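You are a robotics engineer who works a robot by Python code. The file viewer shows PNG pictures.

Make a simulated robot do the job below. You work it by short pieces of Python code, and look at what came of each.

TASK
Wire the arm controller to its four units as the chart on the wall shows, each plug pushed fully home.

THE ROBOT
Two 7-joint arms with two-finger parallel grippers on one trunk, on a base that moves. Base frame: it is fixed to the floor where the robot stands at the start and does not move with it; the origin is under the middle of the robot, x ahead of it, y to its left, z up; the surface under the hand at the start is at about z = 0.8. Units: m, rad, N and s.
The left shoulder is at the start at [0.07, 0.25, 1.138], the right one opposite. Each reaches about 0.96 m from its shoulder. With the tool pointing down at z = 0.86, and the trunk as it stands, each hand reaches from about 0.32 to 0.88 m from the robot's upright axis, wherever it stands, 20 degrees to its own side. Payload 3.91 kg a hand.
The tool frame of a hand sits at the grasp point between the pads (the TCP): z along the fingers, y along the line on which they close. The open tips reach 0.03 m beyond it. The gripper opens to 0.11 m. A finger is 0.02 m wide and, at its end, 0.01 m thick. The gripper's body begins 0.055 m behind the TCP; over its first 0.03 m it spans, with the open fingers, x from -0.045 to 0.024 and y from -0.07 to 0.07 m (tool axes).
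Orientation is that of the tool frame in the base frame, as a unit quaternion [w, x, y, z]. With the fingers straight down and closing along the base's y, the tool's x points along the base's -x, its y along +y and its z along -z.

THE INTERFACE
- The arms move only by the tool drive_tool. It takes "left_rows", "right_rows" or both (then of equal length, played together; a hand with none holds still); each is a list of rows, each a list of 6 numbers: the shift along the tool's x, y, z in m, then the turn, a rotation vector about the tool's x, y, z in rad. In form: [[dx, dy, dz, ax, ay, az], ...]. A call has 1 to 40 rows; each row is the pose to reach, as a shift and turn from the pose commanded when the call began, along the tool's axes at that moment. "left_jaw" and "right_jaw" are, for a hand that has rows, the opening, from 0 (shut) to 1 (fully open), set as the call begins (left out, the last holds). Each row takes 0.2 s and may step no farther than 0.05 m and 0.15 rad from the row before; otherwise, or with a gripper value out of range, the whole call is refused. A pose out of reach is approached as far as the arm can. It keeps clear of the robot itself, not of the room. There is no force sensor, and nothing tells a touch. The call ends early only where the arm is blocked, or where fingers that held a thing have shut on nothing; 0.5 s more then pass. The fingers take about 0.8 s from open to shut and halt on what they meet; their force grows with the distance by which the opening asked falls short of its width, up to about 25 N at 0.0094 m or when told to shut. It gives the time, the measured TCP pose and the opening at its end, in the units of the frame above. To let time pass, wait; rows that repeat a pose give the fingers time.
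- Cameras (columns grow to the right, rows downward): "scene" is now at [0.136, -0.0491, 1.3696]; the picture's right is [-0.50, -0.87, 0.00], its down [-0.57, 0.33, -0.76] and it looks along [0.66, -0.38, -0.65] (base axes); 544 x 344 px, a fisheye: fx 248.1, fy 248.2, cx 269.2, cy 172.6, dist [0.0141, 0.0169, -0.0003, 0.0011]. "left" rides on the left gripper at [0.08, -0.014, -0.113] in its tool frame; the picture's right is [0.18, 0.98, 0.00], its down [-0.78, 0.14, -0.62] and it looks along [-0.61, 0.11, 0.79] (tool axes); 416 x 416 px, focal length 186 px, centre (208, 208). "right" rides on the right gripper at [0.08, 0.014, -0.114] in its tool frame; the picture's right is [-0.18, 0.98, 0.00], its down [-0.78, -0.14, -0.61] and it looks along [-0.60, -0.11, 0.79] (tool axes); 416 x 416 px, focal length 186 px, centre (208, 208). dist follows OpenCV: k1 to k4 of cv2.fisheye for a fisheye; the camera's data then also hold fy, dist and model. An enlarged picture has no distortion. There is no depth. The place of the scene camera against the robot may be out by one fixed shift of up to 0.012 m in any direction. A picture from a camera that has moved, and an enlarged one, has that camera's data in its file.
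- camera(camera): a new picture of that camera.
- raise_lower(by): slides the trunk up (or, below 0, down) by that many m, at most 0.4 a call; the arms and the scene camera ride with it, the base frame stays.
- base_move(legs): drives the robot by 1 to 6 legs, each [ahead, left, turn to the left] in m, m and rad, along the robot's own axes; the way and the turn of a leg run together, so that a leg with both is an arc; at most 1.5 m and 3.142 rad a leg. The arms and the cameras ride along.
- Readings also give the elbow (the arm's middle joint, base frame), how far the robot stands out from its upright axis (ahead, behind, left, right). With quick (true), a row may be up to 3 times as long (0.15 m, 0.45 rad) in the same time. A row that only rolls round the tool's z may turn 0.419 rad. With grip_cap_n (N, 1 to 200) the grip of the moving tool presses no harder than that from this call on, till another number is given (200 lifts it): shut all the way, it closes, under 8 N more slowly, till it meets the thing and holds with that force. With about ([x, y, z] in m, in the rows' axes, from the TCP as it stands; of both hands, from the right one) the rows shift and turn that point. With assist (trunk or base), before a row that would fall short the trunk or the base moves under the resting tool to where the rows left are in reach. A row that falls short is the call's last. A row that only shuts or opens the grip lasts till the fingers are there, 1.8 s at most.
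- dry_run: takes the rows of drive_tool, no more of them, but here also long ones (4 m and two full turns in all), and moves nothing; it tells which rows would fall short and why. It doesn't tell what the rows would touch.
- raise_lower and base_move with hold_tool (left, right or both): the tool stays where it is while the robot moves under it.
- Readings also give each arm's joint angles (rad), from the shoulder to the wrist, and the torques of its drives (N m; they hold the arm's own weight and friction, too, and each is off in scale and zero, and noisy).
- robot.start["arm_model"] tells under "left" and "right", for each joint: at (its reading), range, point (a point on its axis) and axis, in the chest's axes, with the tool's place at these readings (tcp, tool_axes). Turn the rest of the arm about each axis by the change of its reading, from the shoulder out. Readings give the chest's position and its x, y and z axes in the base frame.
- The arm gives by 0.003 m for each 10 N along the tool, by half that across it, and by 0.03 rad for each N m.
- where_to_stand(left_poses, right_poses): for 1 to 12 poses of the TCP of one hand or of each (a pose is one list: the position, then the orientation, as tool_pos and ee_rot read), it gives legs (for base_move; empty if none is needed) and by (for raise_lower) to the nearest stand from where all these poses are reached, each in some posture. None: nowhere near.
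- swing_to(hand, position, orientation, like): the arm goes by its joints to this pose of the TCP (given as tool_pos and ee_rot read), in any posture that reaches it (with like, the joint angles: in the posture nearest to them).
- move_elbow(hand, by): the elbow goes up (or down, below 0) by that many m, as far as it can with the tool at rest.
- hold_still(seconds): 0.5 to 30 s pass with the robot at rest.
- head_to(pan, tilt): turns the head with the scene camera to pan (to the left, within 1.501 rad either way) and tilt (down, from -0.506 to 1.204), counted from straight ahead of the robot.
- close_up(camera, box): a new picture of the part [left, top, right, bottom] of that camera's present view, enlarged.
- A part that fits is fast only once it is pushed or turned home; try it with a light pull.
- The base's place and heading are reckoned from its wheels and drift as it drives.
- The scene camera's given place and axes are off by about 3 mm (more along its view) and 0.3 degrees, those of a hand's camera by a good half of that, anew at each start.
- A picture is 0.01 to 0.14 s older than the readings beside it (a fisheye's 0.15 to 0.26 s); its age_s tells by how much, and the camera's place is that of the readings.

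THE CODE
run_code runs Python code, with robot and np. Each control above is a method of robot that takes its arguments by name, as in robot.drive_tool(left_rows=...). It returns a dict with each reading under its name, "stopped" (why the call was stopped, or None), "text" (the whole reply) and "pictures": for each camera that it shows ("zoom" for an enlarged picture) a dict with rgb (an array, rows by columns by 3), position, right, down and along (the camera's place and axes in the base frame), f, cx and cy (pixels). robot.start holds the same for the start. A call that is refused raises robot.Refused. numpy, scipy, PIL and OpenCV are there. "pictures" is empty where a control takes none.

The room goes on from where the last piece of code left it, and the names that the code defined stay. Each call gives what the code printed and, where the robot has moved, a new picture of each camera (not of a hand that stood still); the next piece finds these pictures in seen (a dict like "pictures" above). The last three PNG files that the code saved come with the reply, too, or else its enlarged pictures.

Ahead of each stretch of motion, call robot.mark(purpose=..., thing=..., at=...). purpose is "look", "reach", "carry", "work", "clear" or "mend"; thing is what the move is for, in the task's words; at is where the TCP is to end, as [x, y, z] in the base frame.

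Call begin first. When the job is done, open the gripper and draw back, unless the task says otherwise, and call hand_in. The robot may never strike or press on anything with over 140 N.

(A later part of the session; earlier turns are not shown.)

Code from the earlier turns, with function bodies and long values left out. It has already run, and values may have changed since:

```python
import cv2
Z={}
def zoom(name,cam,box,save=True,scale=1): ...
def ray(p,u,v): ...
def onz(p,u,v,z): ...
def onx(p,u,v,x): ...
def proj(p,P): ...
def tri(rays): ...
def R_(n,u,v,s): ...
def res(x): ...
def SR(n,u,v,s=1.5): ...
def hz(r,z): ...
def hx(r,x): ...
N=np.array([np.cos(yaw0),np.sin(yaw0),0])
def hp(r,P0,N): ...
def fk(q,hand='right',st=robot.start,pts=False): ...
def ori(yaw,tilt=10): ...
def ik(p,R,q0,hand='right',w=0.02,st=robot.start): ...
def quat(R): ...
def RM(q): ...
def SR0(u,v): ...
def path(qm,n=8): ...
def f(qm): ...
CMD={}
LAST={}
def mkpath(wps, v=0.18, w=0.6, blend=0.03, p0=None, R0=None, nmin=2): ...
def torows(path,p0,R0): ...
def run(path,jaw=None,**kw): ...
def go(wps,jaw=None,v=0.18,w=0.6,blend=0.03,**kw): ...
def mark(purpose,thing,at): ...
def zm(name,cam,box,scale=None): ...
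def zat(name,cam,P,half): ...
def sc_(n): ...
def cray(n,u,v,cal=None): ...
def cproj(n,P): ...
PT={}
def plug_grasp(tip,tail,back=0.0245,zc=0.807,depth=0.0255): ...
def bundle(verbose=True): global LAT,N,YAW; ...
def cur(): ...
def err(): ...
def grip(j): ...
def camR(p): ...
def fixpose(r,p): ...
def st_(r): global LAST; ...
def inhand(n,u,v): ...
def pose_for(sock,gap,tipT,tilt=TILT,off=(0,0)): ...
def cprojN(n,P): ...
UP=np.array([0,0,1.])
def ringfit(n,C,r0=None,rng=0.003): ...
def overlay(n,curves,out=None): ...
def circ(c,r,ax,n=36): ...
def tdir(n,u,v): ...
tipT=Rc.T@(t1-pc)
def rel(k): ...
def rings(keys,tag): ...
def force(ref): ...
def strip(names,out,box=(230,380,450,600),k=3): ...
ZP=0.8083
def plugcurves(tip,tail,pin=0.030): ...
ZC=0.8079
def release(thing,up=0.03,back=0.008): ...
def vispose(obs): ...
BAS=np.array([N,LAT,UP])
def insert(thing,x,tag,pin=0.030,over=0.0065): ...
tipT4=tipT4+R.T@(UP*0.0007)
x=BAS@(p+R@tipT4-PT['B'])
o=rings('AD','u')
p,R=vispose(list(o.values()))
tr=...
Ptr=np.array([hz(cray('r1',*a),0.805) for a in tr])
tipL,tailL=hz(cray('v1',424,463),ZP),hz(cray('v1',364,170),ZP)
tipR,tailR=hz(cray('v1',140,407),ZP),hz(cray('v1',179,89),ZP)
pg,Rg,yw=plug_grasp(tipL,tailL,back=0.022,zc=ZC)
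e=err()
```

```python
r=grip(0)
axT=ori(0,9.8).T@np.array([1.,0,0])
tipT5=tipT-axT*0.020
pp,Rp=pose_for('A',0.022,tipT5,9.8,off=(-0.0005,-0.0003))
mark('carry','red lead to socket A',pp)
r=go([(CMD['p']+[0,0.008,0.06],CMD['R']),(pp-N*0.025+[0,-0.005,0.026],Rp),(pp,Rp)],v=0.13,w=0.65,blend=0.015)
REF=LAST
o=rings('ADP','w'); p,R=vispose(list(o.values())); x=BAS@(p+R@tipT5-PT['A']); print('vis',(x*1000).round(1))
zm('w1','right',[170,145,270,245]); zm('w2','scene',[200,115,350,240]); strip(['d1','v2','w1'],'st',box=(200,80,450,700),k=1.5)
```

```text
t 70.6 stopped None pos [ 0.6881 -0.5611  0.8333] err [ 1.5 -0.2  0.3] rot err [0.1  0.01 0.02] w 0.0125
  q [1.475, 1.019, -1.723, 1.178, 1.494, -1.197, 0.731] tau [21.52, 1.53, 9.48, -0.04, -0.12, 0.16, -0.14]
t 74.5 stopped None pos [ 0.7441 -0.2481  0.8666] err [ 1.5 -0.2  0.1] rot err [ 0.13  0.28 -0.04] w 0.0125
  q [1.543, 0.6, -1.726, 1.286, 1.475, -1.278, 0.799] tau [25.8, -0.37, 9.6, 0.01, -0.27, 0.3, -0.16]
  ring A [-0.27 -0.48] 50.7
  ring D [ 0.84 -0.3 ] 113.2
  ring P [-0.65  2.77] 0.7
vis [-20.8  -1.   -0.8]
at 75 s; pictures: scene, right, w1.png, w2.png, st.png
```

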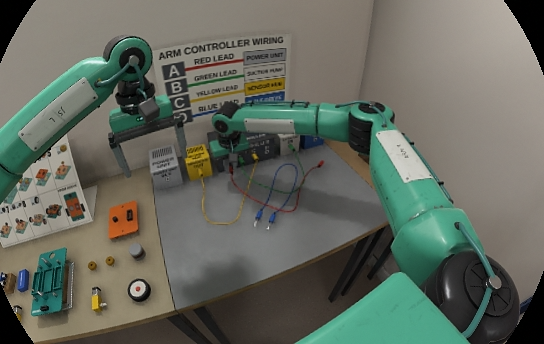

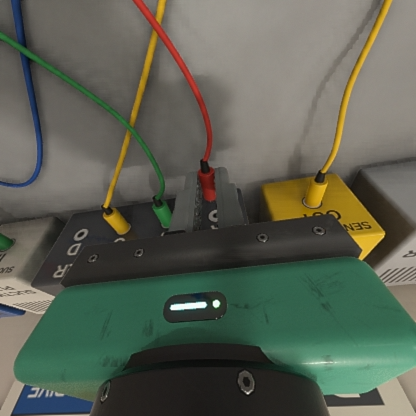

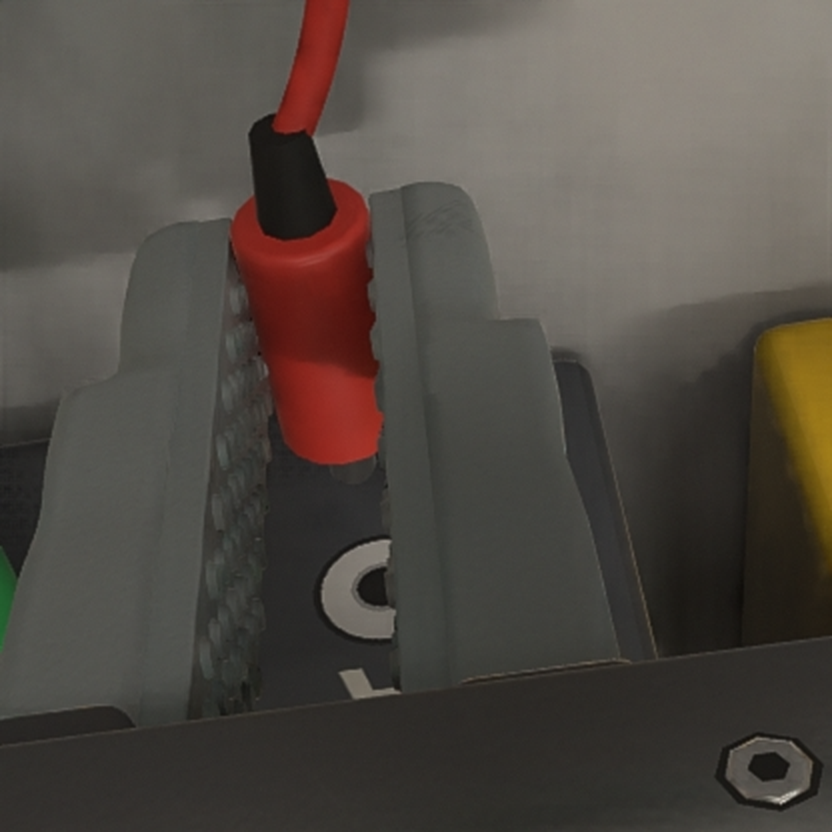

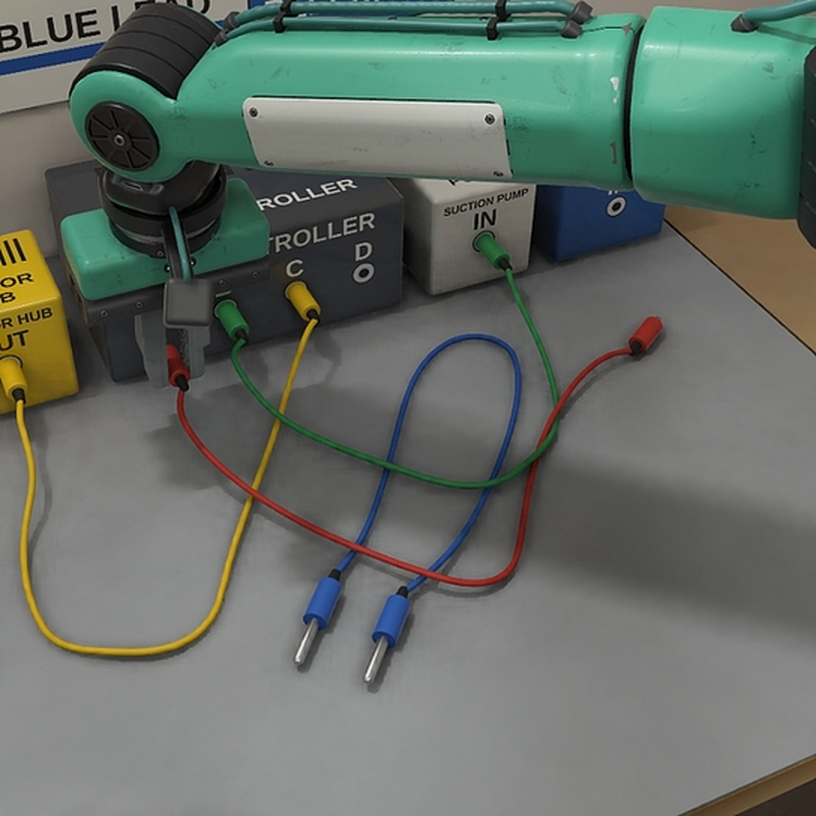

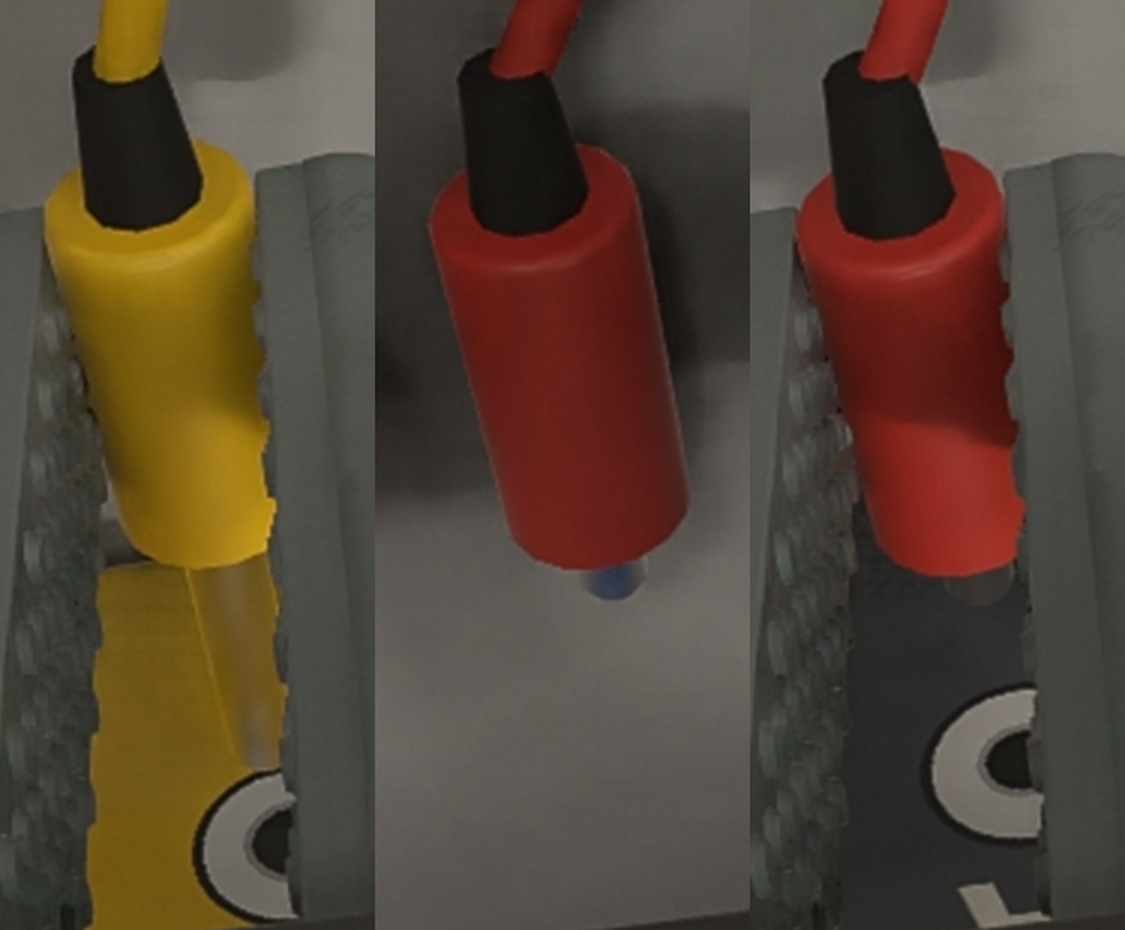

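```python
tipT5=tipT-axT*0.0193
p,R=vispose([o['A'],o['D']]); x=BAS@(p+R@tipT5-PT['A']); print('vis',(x*1000).round(1))
assert np.abs(x[1:]).max()<0.002
insert('the red plug in socket A',x,'x',pin=0.010,over=0.007)
o=rings('D','x'); p,R=vispose(list(o.values())); print('vis',(BAS@(p+R@tipT5-PT['A'])*1000).round(1))
zat('x3','scene',np.array([0.66,-0.56,ZP]),30); overlay('x3',plugcurves(tipR,tailR,0.01))
zm('x4','right',[170,145,270,245]);strip(['h1','x1','x4'],'st',box=(250,400,410,520),k=2.5)
```

```text
vis [-20.8  -0.3   0.8]
t 76.1 stopped None pos [ 0.7679 -0.2491  0.8663] err [-0.4  0.8  0.7] rot err [ 0.02  0.26 -0.09] w 0.0125
  q [1.529, 0.546, -1.709, 1.162, 1.485, -1.281, 0.728] tau [28.76, 0.05, 10.06, -1.01, -0.58, 0.79, -0.11]
  push N (wrist) 2.7 (elbow) 4.1
t 77.3 stopped None pos [ 0.774  -0.2497  0.8658] err [-6.1  1.1  0.1] rot err [-0.13  0.79 -0.04] w 0.0125
  q [1.522, 0.52, -1.7, 1.105, 1.497, -1.293, 0.693] tau [30.65, -0.78, 11.16, -2.76, -1.81, 2.98, -0.17]
  push N (wrist) 14.5 (elbow) 11.5
t 78.6 stopped None pos [ 0.7741 -0.2509  0.8671] err [ 1.5 -0.7  1.4] rot err [-0.05 -0.22 -0.06] w 0.0125
  q [1.524, 0.538, -1.7, 1.141, 1.48, -1.279, 0.716] tau [26.33, 0.36, 8.18, 1.36, 0.11, 0.08, -0.04]
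  push N (wrist) -2.0 (elbow) -5.5
  ring D [-0.95  0.65] 93.5
vis [10.7 -0.2 -0.3]
at 79 s; pictures: scene, right, x3.png, x4.png, st.png
```

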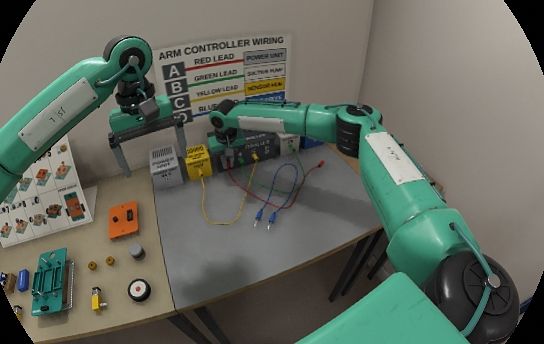

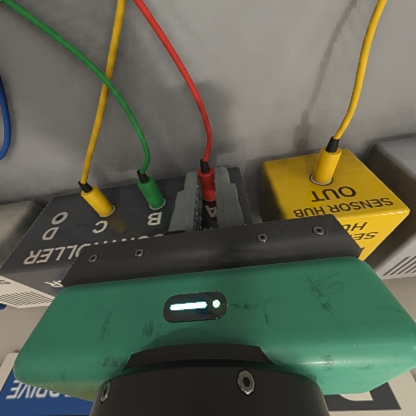

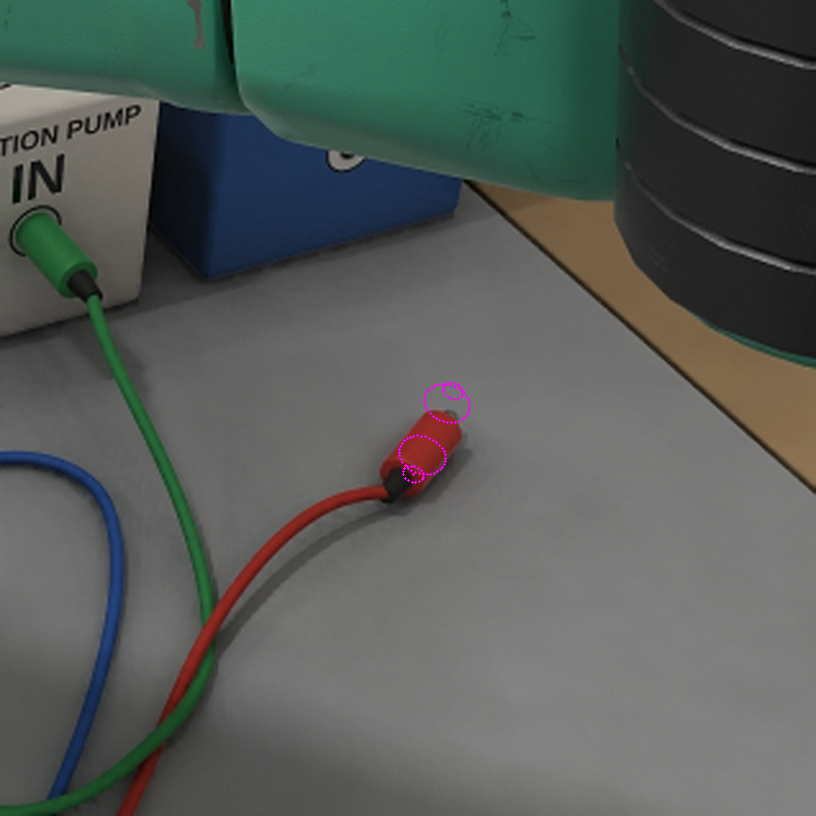

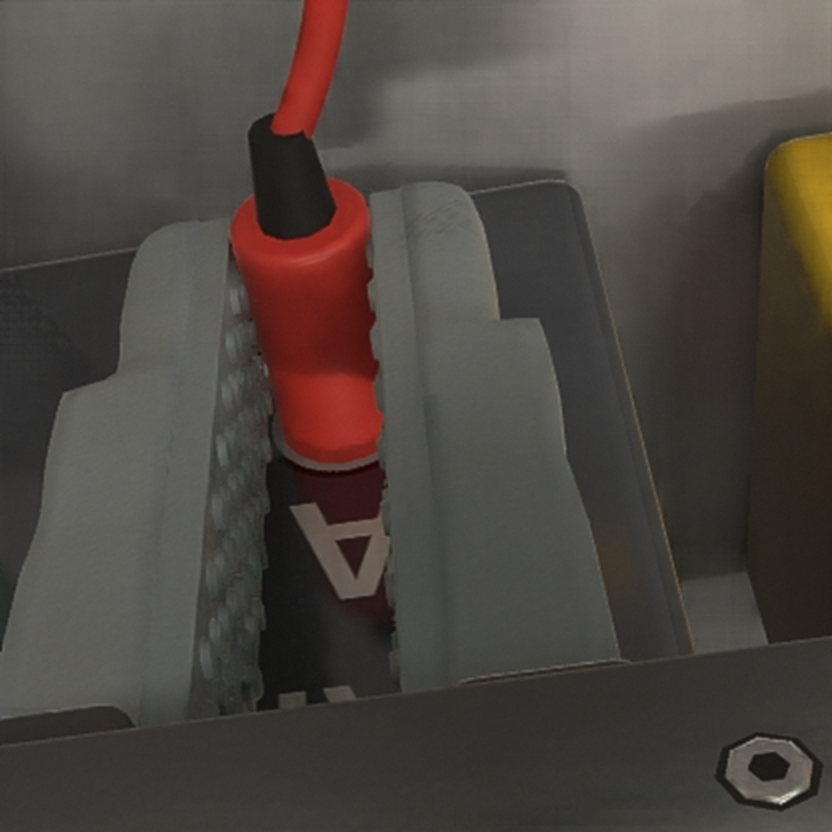

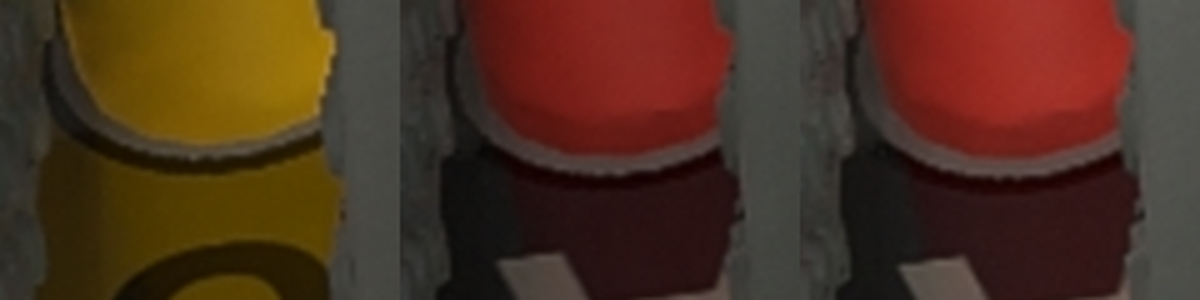

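```python
tipR,tailR=hz(cray('x3',454,413),ZP),hz(cray('x3',391,496),ZP)
pg,Rg,yw=plug_grasp(tipR,tailR,back=0.0215,zc=ZC); print(tipR,tailR,np.linalg.norm(tipR-tailR),pg,yw)
pg=pg+[-0.0007,-0.0007,0]
mark('clear','red plug in socket A',CMD['p']+UP*0.045-N*0.012)
r=grip(0.032)
zm('y0','right',[170,145,270,245])
mark('reach','red lead, second plug',pg)
path=mkpath([(CMD['p']+UP*0.045-N*0.012,CMD['R']),(pg+UP*0.06,Rg),(pg,Rg)],v=0.16,w=0.65,blend=0.02)
n=len(path); m=n-3
lrows=[[0.06*s,0.20*s,0,0,0,0] for s in [float(0.5-0.5*np.cos(np.pi*min(1,(k+1)/m))) for k in range(n)]]
r=run(path,left_rows=lrows); print(r['left_tool_pos'])
zm('y1','right',[170,145,270,245]); zm('y2','scene',[150,110,340,250])
```

```text
[ 0.6681 -0.59    0.8083] [ 0.6458 -0.5481  0.8083] 0.047421425718968 [ 0.6538 -0.5632  0.833 ] -61.92453566878056
t 79.2 stopped None pos [ 0.7743 -0.2488  0.8664] err [1.7 1.4 0.7] rot err [-0.03 -0.16 -0.08] w 0.0314
  q [1.524, 0.538, -1.7, 1.143, 1.48, -1.278, 0.717] tau [26.81, -0.44, 9.15, 0.41, -0.09, 0.13, -0.15]
t 83.4 stopped None pos [ 0.6522 -0.5641  0.8333] err [-0.9 -0.2  0.3] rot err [ 0.17  0.11 -0.18] w 0.0314
  q [1.515, 1.068, -1.785, 1.286, 1.445, -1.265, 1.347] tau [19.89, 1.54, 9.04, 0.27, -0.21, 0.1, -0.14]
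[0.4993, 0.1707, 1.112]
at 83 s; pictures: scene, right, left, y0.png, y1.png, y2.png
```

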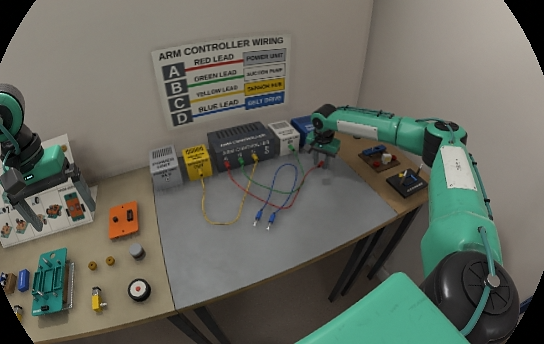

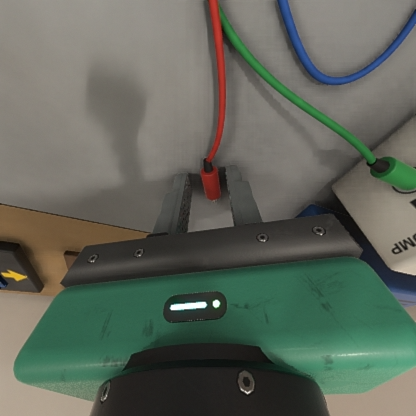

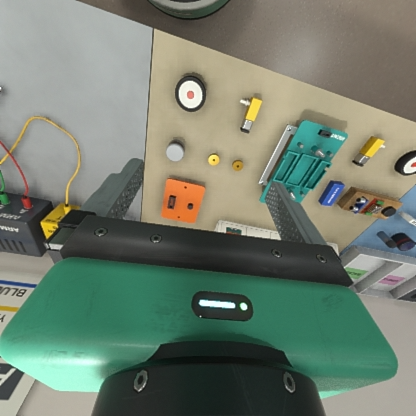

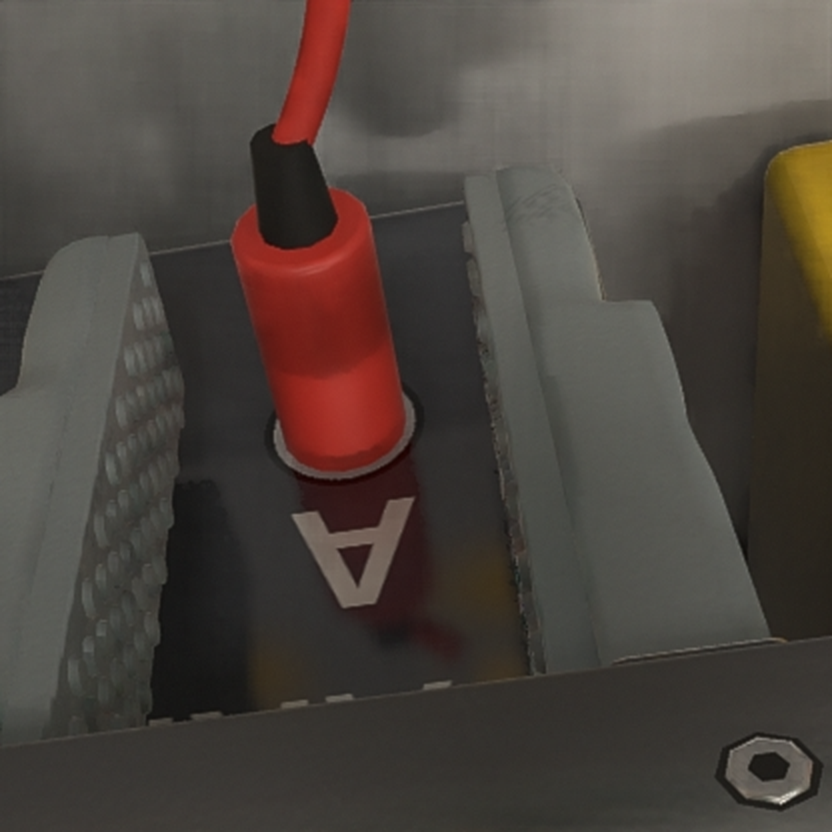

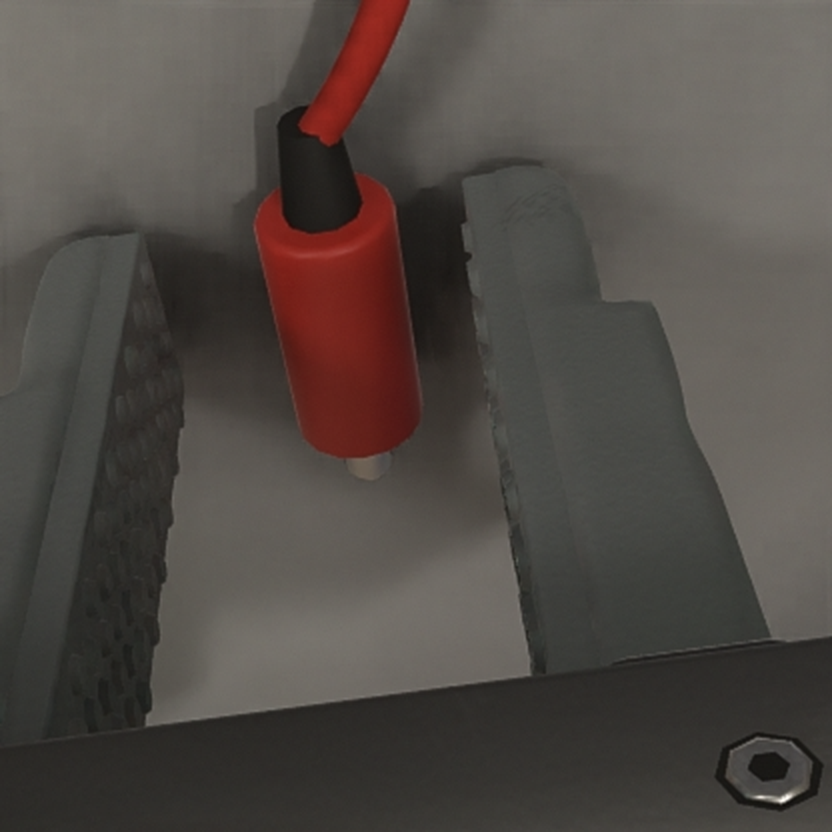

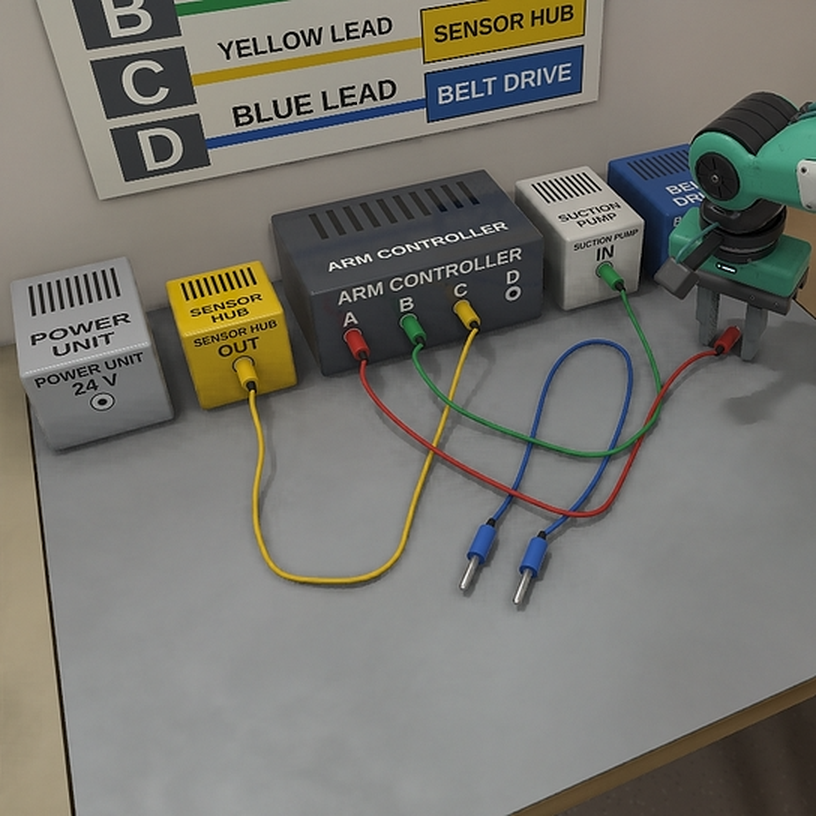

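```python
r=grip(0)
tipT6=tipT-axT*0.020
pp,Rp=pose_for('P',0.014,tipT6,9.8,off=(-0.0005,-0.0005))
mark('carry','red lead to the power unit',pp)
r=go([(CMD['p']+[0,0.012,0.06],CMD['R']),(np.array([0.70,-0.19,0.895]),Rp)],v=0.13,w=0.65,blend=0.02)
zm('z1','scene',[170,120,330,250])
```

```text
t 84.1 stopped None pos [ 0.6529 -0.5627  0.833 ] err [-0.2  1.1 -0. ] rot err [ 0.1   0.18 -0.12] w 0.0125
  q [1.515, 1.068, -1.784, 1.288, 1.445, -1.267, 1.347] tau [20.32, 0.58, 9.6, 0.05, -0.18, 0.01, -0.08]
t 89.1 stopped None pos [ 0.7017 -0.189   0.8945] err [ 1.7  1.  -0.5] rot err [-0.03  0.22 -0.1 ] w 0.0125
  q [1.583, 0.59, -1.714, 1.47, 1.449, -1.339, 0.991] tau [24.89, 0.25, 10.22, 0.63, -0.23, 0.16, -0.02]
at 89 s; pictures: scene, right, z1.png
```

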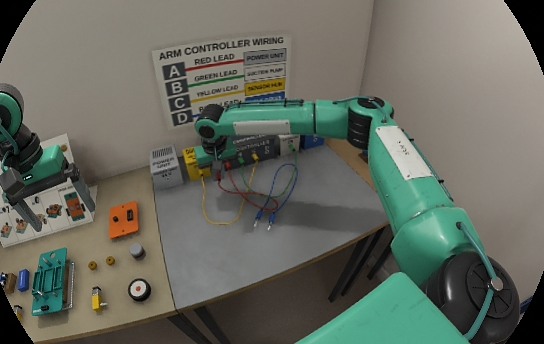

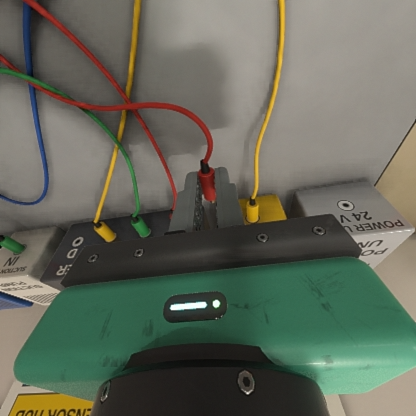

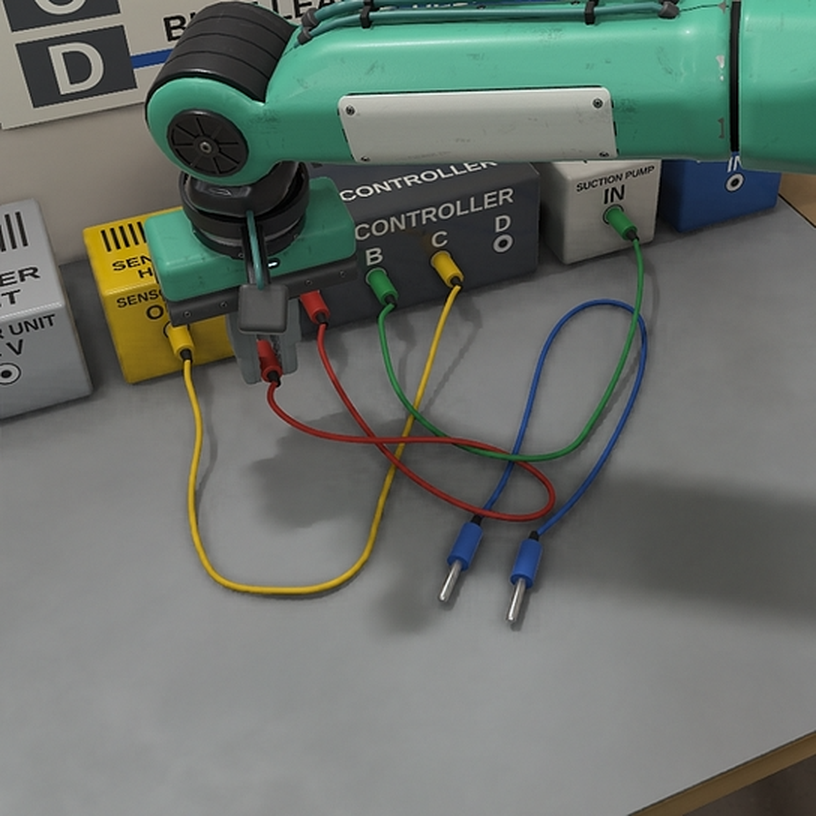

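```python
r=go([(pp-N*0.025+[0,-0.01,0.022],Rp),(pp,Rp)],v=0.09,blend=0.015)
REF=LAST
o=rings('P','z'); p,R=vispose(list(o.values())); x=BAS@(p+R@tipT6-PT['P']); print('vis',(x*1000).round(1))
zm('z2','right',[170,145,270,245]); zm('z3','scene',[150,120,310,250]); strip(['d1','y1','z2'],'st',box=(200,80,450,700),k=1.5)
```

```text
t 92.2 stopped None pos [ 0.7697 -0.0368  0.8659] err [ 1.2  1.2 -0.3] rot err [ 0.06 -0.2   0.01] w 0.0125
  q [1.506, 0.15, -1.696, 0.97, 1.45, -1.312, 0.939] tau [28.43, -0.76, 8.16, 0.43, -0.09, 0.13, -0.09]
  ring P [ 1.31 -0.86] 42.8
vis [-12.5  -0.5  -0.2]
at 92 s; pictures: scene, right, z2.png, z3.png, st.png
```

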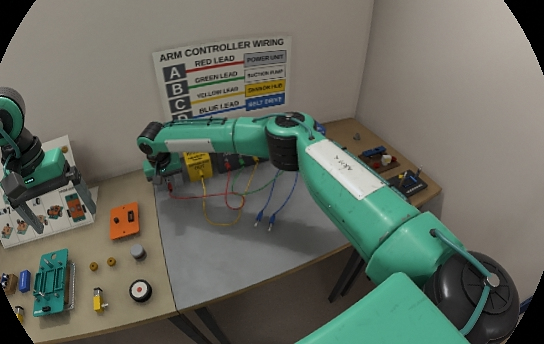

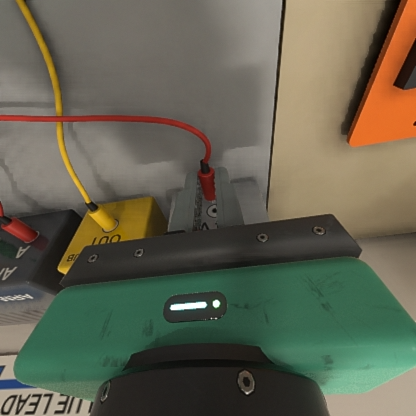

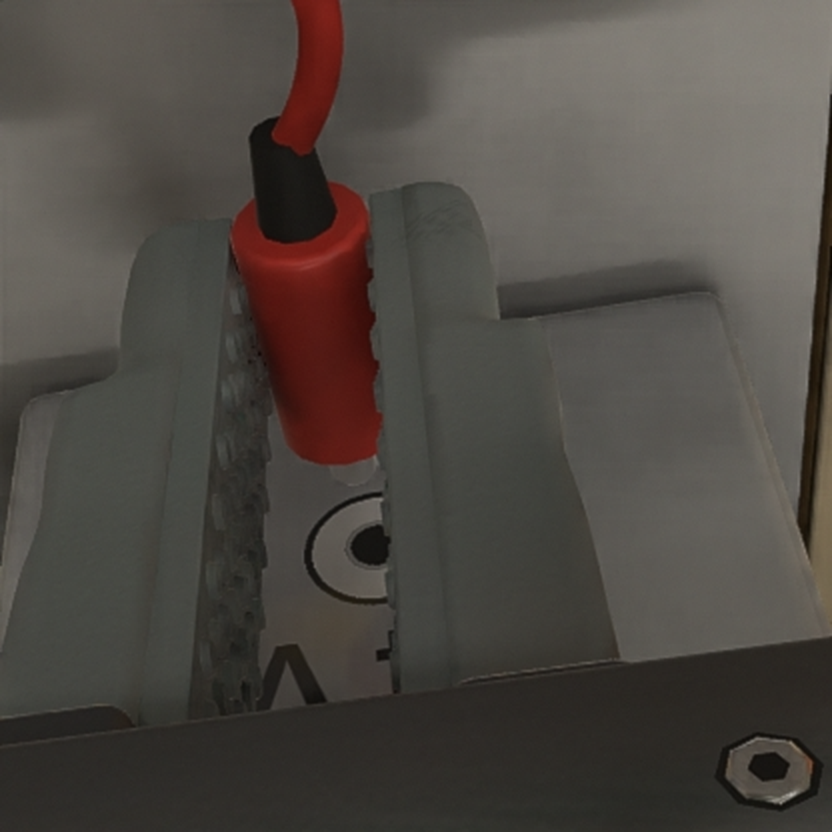

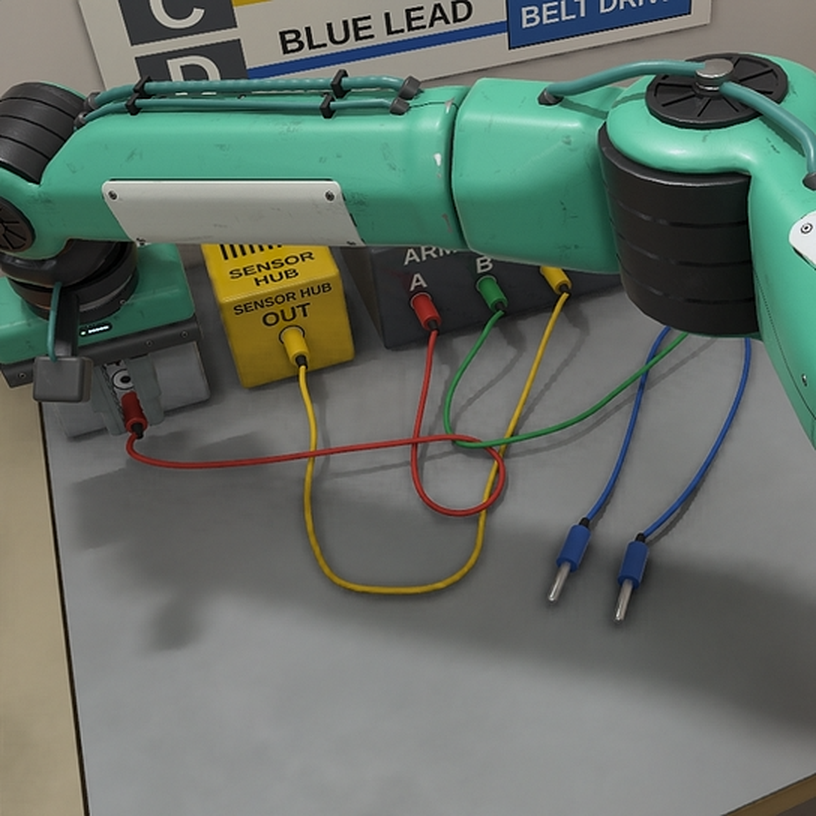

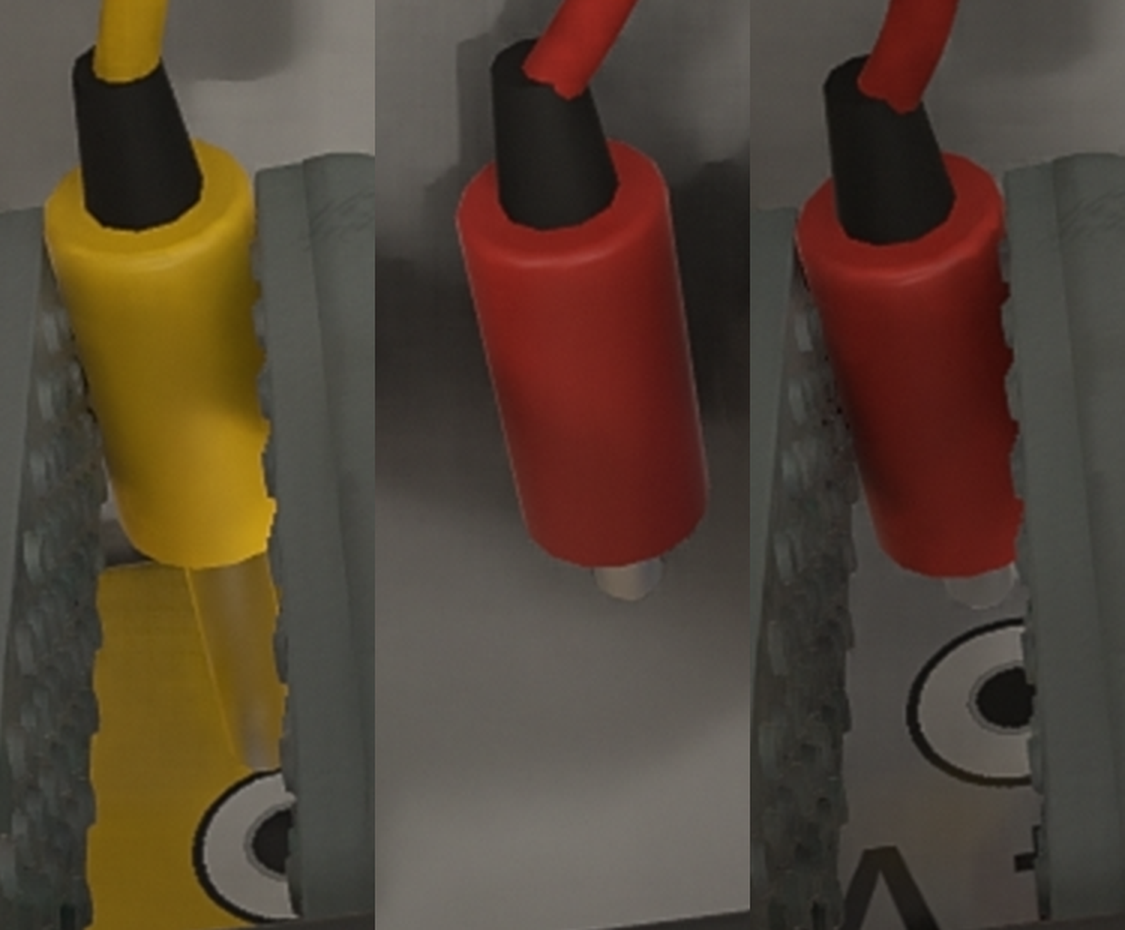

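```python
tipT6=tipT-axT*0.0192
x=BAS@(p+R@tipT6-PT['P']); print(x)
insert('the red plug in the power unit',x,'aa',pin=0.010,over=0.0072)
zat('aa3','scene',np.array([0.55,-0.27,ZP]),30)
tailBL=hz(cray('a3',431,211),ZP)
overlay('aa3',plugcurves(PT['blueL_tip'],tailBL)+plugcurves(PT['blueR_tip'],PT['blueR_tail']))
zm('aa4','right',[170,145,270,245]);strip(['h1','aa1','aa4'],'st',box=(250,400,410,520),k=2.5)
```

```text
[-0.0117 -0.0005 -0.0002]
t 93.5 stopped None pos [ 0.7858 -0.0374  0.8666] err [0.6 1.5 0.2] rot err [ 0.03  0.26 -0.02] w 0.0125
  q [1.497, 0.11, -1.682, 0.867, 1.461, -1.319, 0.871] tau [30.63, -0.4, 8.23, 0.33, -0.63, 0.8, -0.05]
  push N (wrist) 4.1 (elbow) 0.3
t 94.7 stopped None pos [ 0.7919 -0.038   0.8665] err [-5.5  2.   0.1] rot err [-0.17  0.76 -0.13] w 0.0125
  q [1.491, 0.079, -1.672, 0.791, 1.468, -1.328, 0.824] tau [33.03, 0.71, 8.63, -2.55, -1.88, 2.95, -0.19]
  push N (wrist) 15.5 (elbow) 10.8
t 95.8 stopped None pos [ 0.7929 -0.04    0.8662] err [ 3.5 -0.8 -0.2] rot err [-0.18 -0.04 -0.23] w 0.0125
  q [1.492, 0.096, -1.674, 0.831, 1.454, -1.319, 0.85] tau [30.41, -1.73, 7.67, 1.38, 0.21, 0.2, -0.14]
  push N (wrist) -0.8 (elbow) -3.4
at 96 s; pictures: scene, right, aa3.png, aa4.png, st.png
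```

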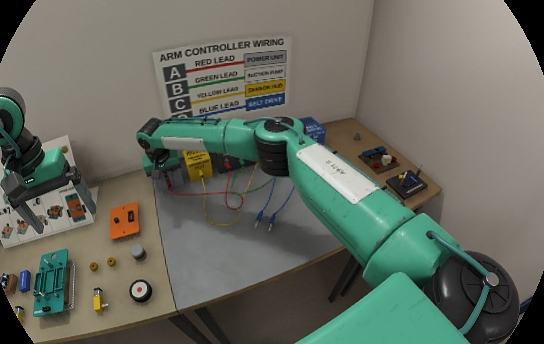

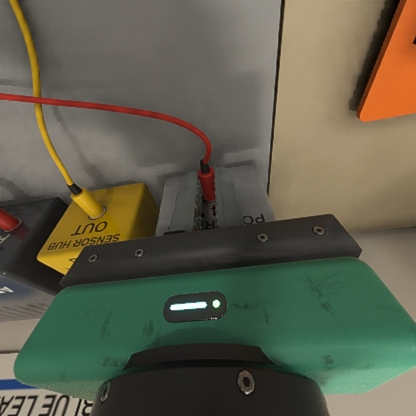

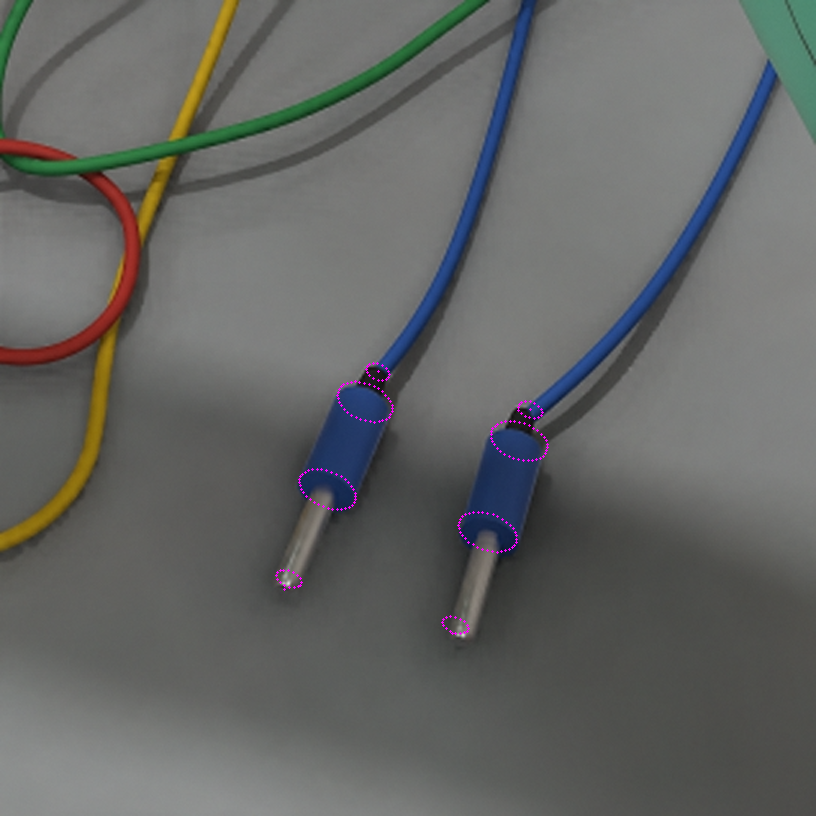

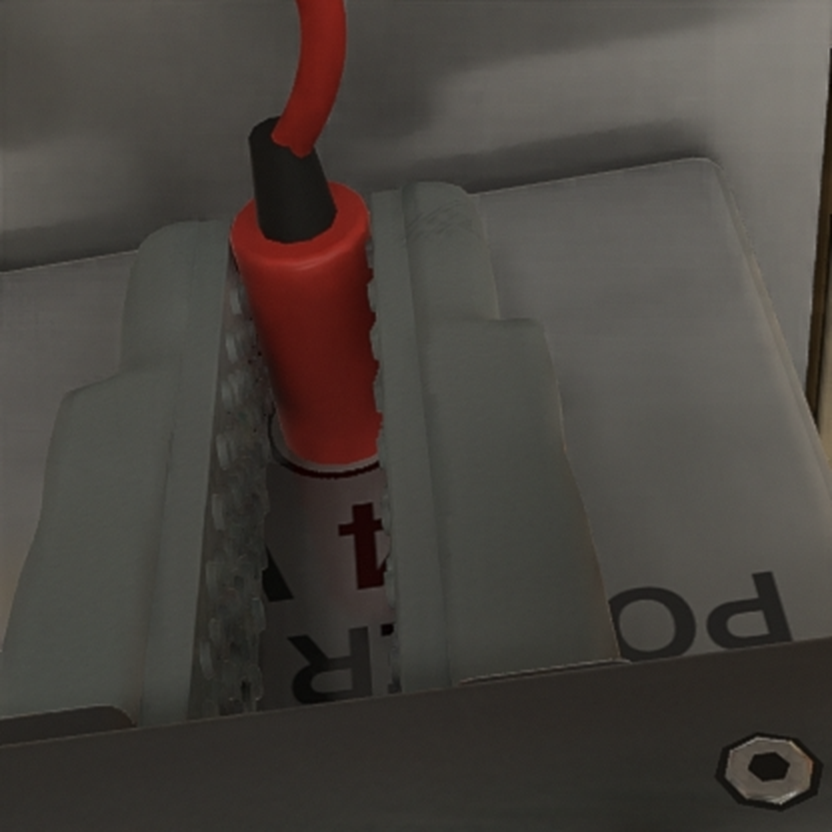

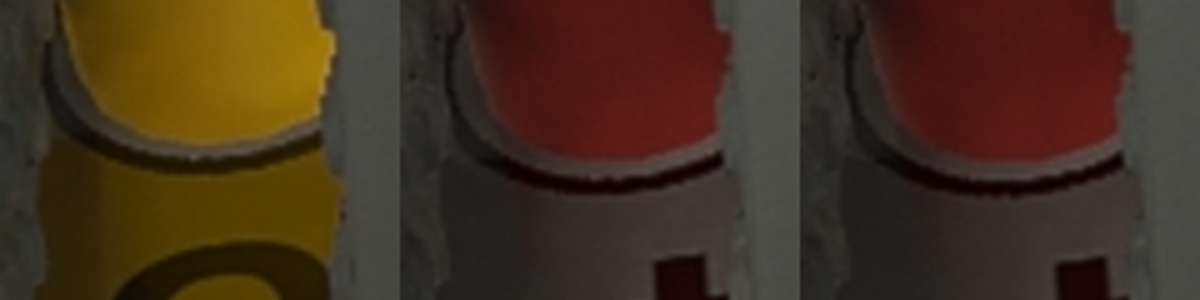

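```python
r=go([(CMD['p']-N*0.0009,CMD['R'])],v=0.015); F=force(REF)
zm('aa5','right',[170,145,270,245]);strip(['h1','aa1','aa4','aa5'],'st',box=(250,400,410,520),k=2.5)
a=cv2.cvtColor(Z['aa4']['rgb'],cv2.COLOR_RGB2GRAY)[245:335,138:185].astype(np.float32); b=cv2.cvtColor(Z['aa5']['rgb'],cv2.COLOR_RGB2GRAY)[245:335,138:185].astype(np.float32)
sh=cv2.phaseCorrelate(a,b)[0]; print('shift px',sh)
tipB,tailB=hz(cray('aa3',461,638),ZP),hz(cray('aa3',524,412),ZP)
pg,Rg,yw=plug_grasp(tipB,tailB,back=0.022,zc=ZC); pg=pg+[-0.0005,-0.0007,0]; print(tipB,tailB,np.linalg.norm(tipB-tailB),pg,yw)
path=mkpath([(CMD['p']+UP*0.045-N*0.012,CMD['R']),(pg+UP*0.06,Rg),(pg,Rg)],v=0.16,w=0.7,blend=0.02); print(len(path))
d=robot.dry_run(right_rows=torows(path,CMD['p'],CMD['R'])); print(d['text'])
```

```text
t 96.4 stopped None pos [ 0.7925 -0.0389  0.8658] err [ 4.   0.3 -0.6] rot err [-0.17 -0.32 -0.1 ] w 0.0125
  q [1.494, 0.101, -1.674, 0.845, 1.449, -1.314, 0.859] tau [29.29, -1.98, 7.88, 2.46, 0.68, -0.46, -0.07]
  push N (wrist) -4.6 (elbow) -7.1
shift px (0.37070748980342216, 0.4447902904486014)
[ 0.4929 -0.2513  0.8083] [ 0.5425 -0.297   0.8083] 0.06747716735927331 [ 0.5291 -0.2858  0.833 ] 137.34336909348715
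24
every row is in reach
at 96 s; pictures: scene, aa5.png, st.png
```

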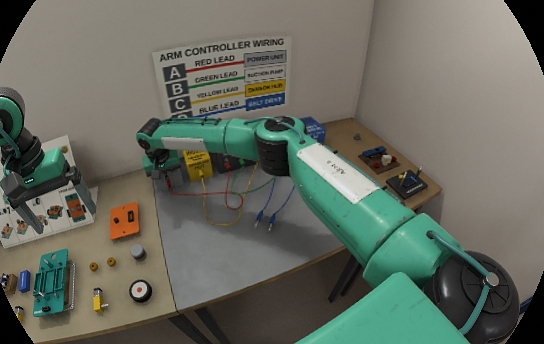

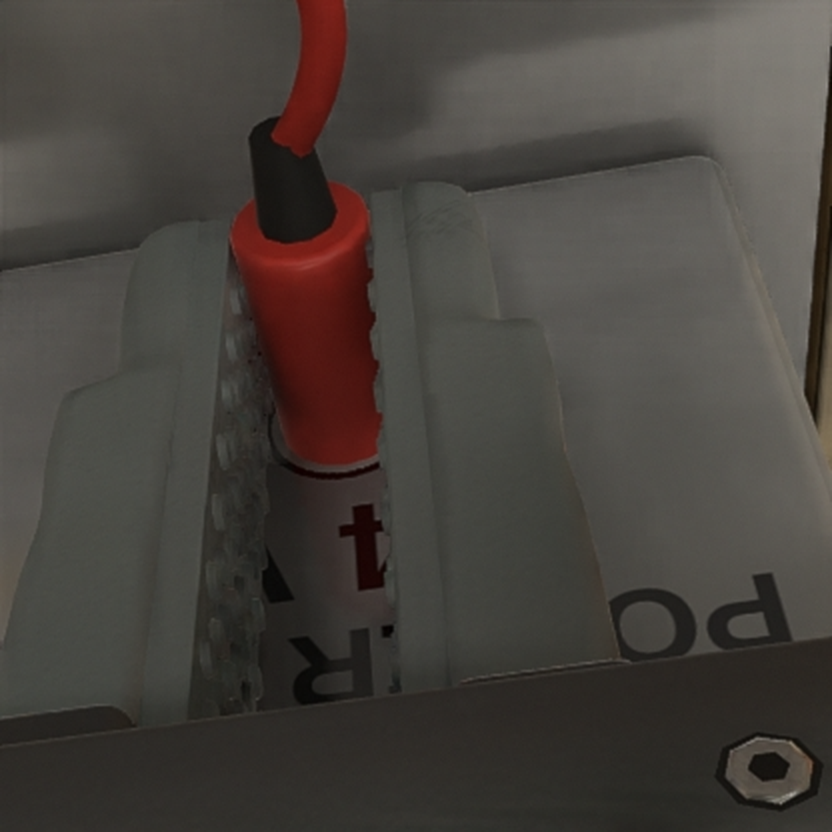

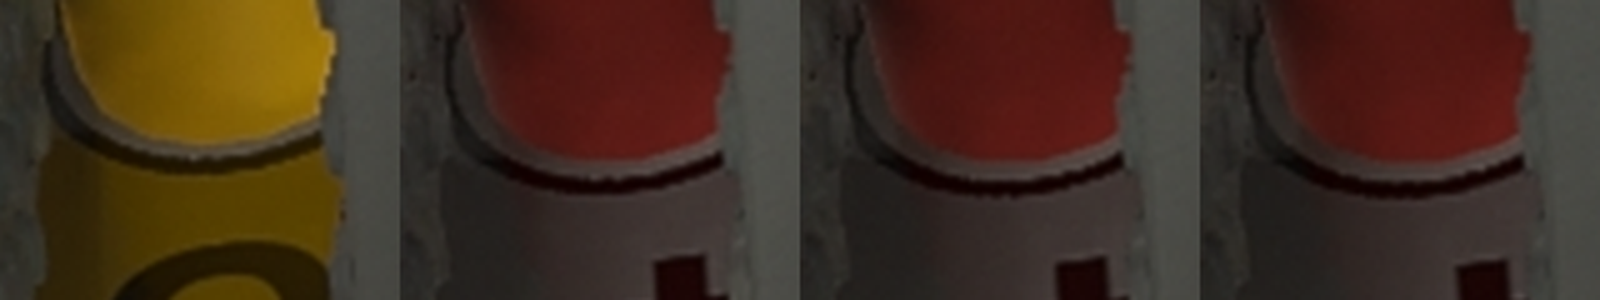

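```python
mark('clear','red plug in the power unit',CMD['p']+UP*0.045-N*0.012)
r=grip(0.032)
zm('bb0','right',[170,145,270,245])
mark('reach','blue lead, first plug',pg)
r=run(path)
zm('bb1','right',[170,145,270,245]); zm('bb2','scene',[150,110,340,250])
```

```text
t 97.2 stopped None pos [ 0.7897 -0.0378  0.8678] err [1.2 1.4 1.4] rot err [ 0.09  0.07 -0.11] w 0.0318
  q [1.492, 0.101, -1.67, 0.84, 1.456, -1.319, 0.853] tau [28.81, -0.94, 7.59, 0.33, -0.16, 0.14, -0.1]
t 102.6 stopped None pos [ 0.5274 -0.2851  0.8315] err [-1.6  0.7 -1.5] rot err [ 0.12 -0.06 -0.13] w 0.0318
  q [1.414, 0.991, -1.682, 1.85, 1.593, -1.351, -1.553] tau [19.22, 2.13, 9.76, 2.02, 0.07, 0.07, -0.02]
at 103 s; pictures: scene, right, bb0.png, bb1.png, bb2.png
```

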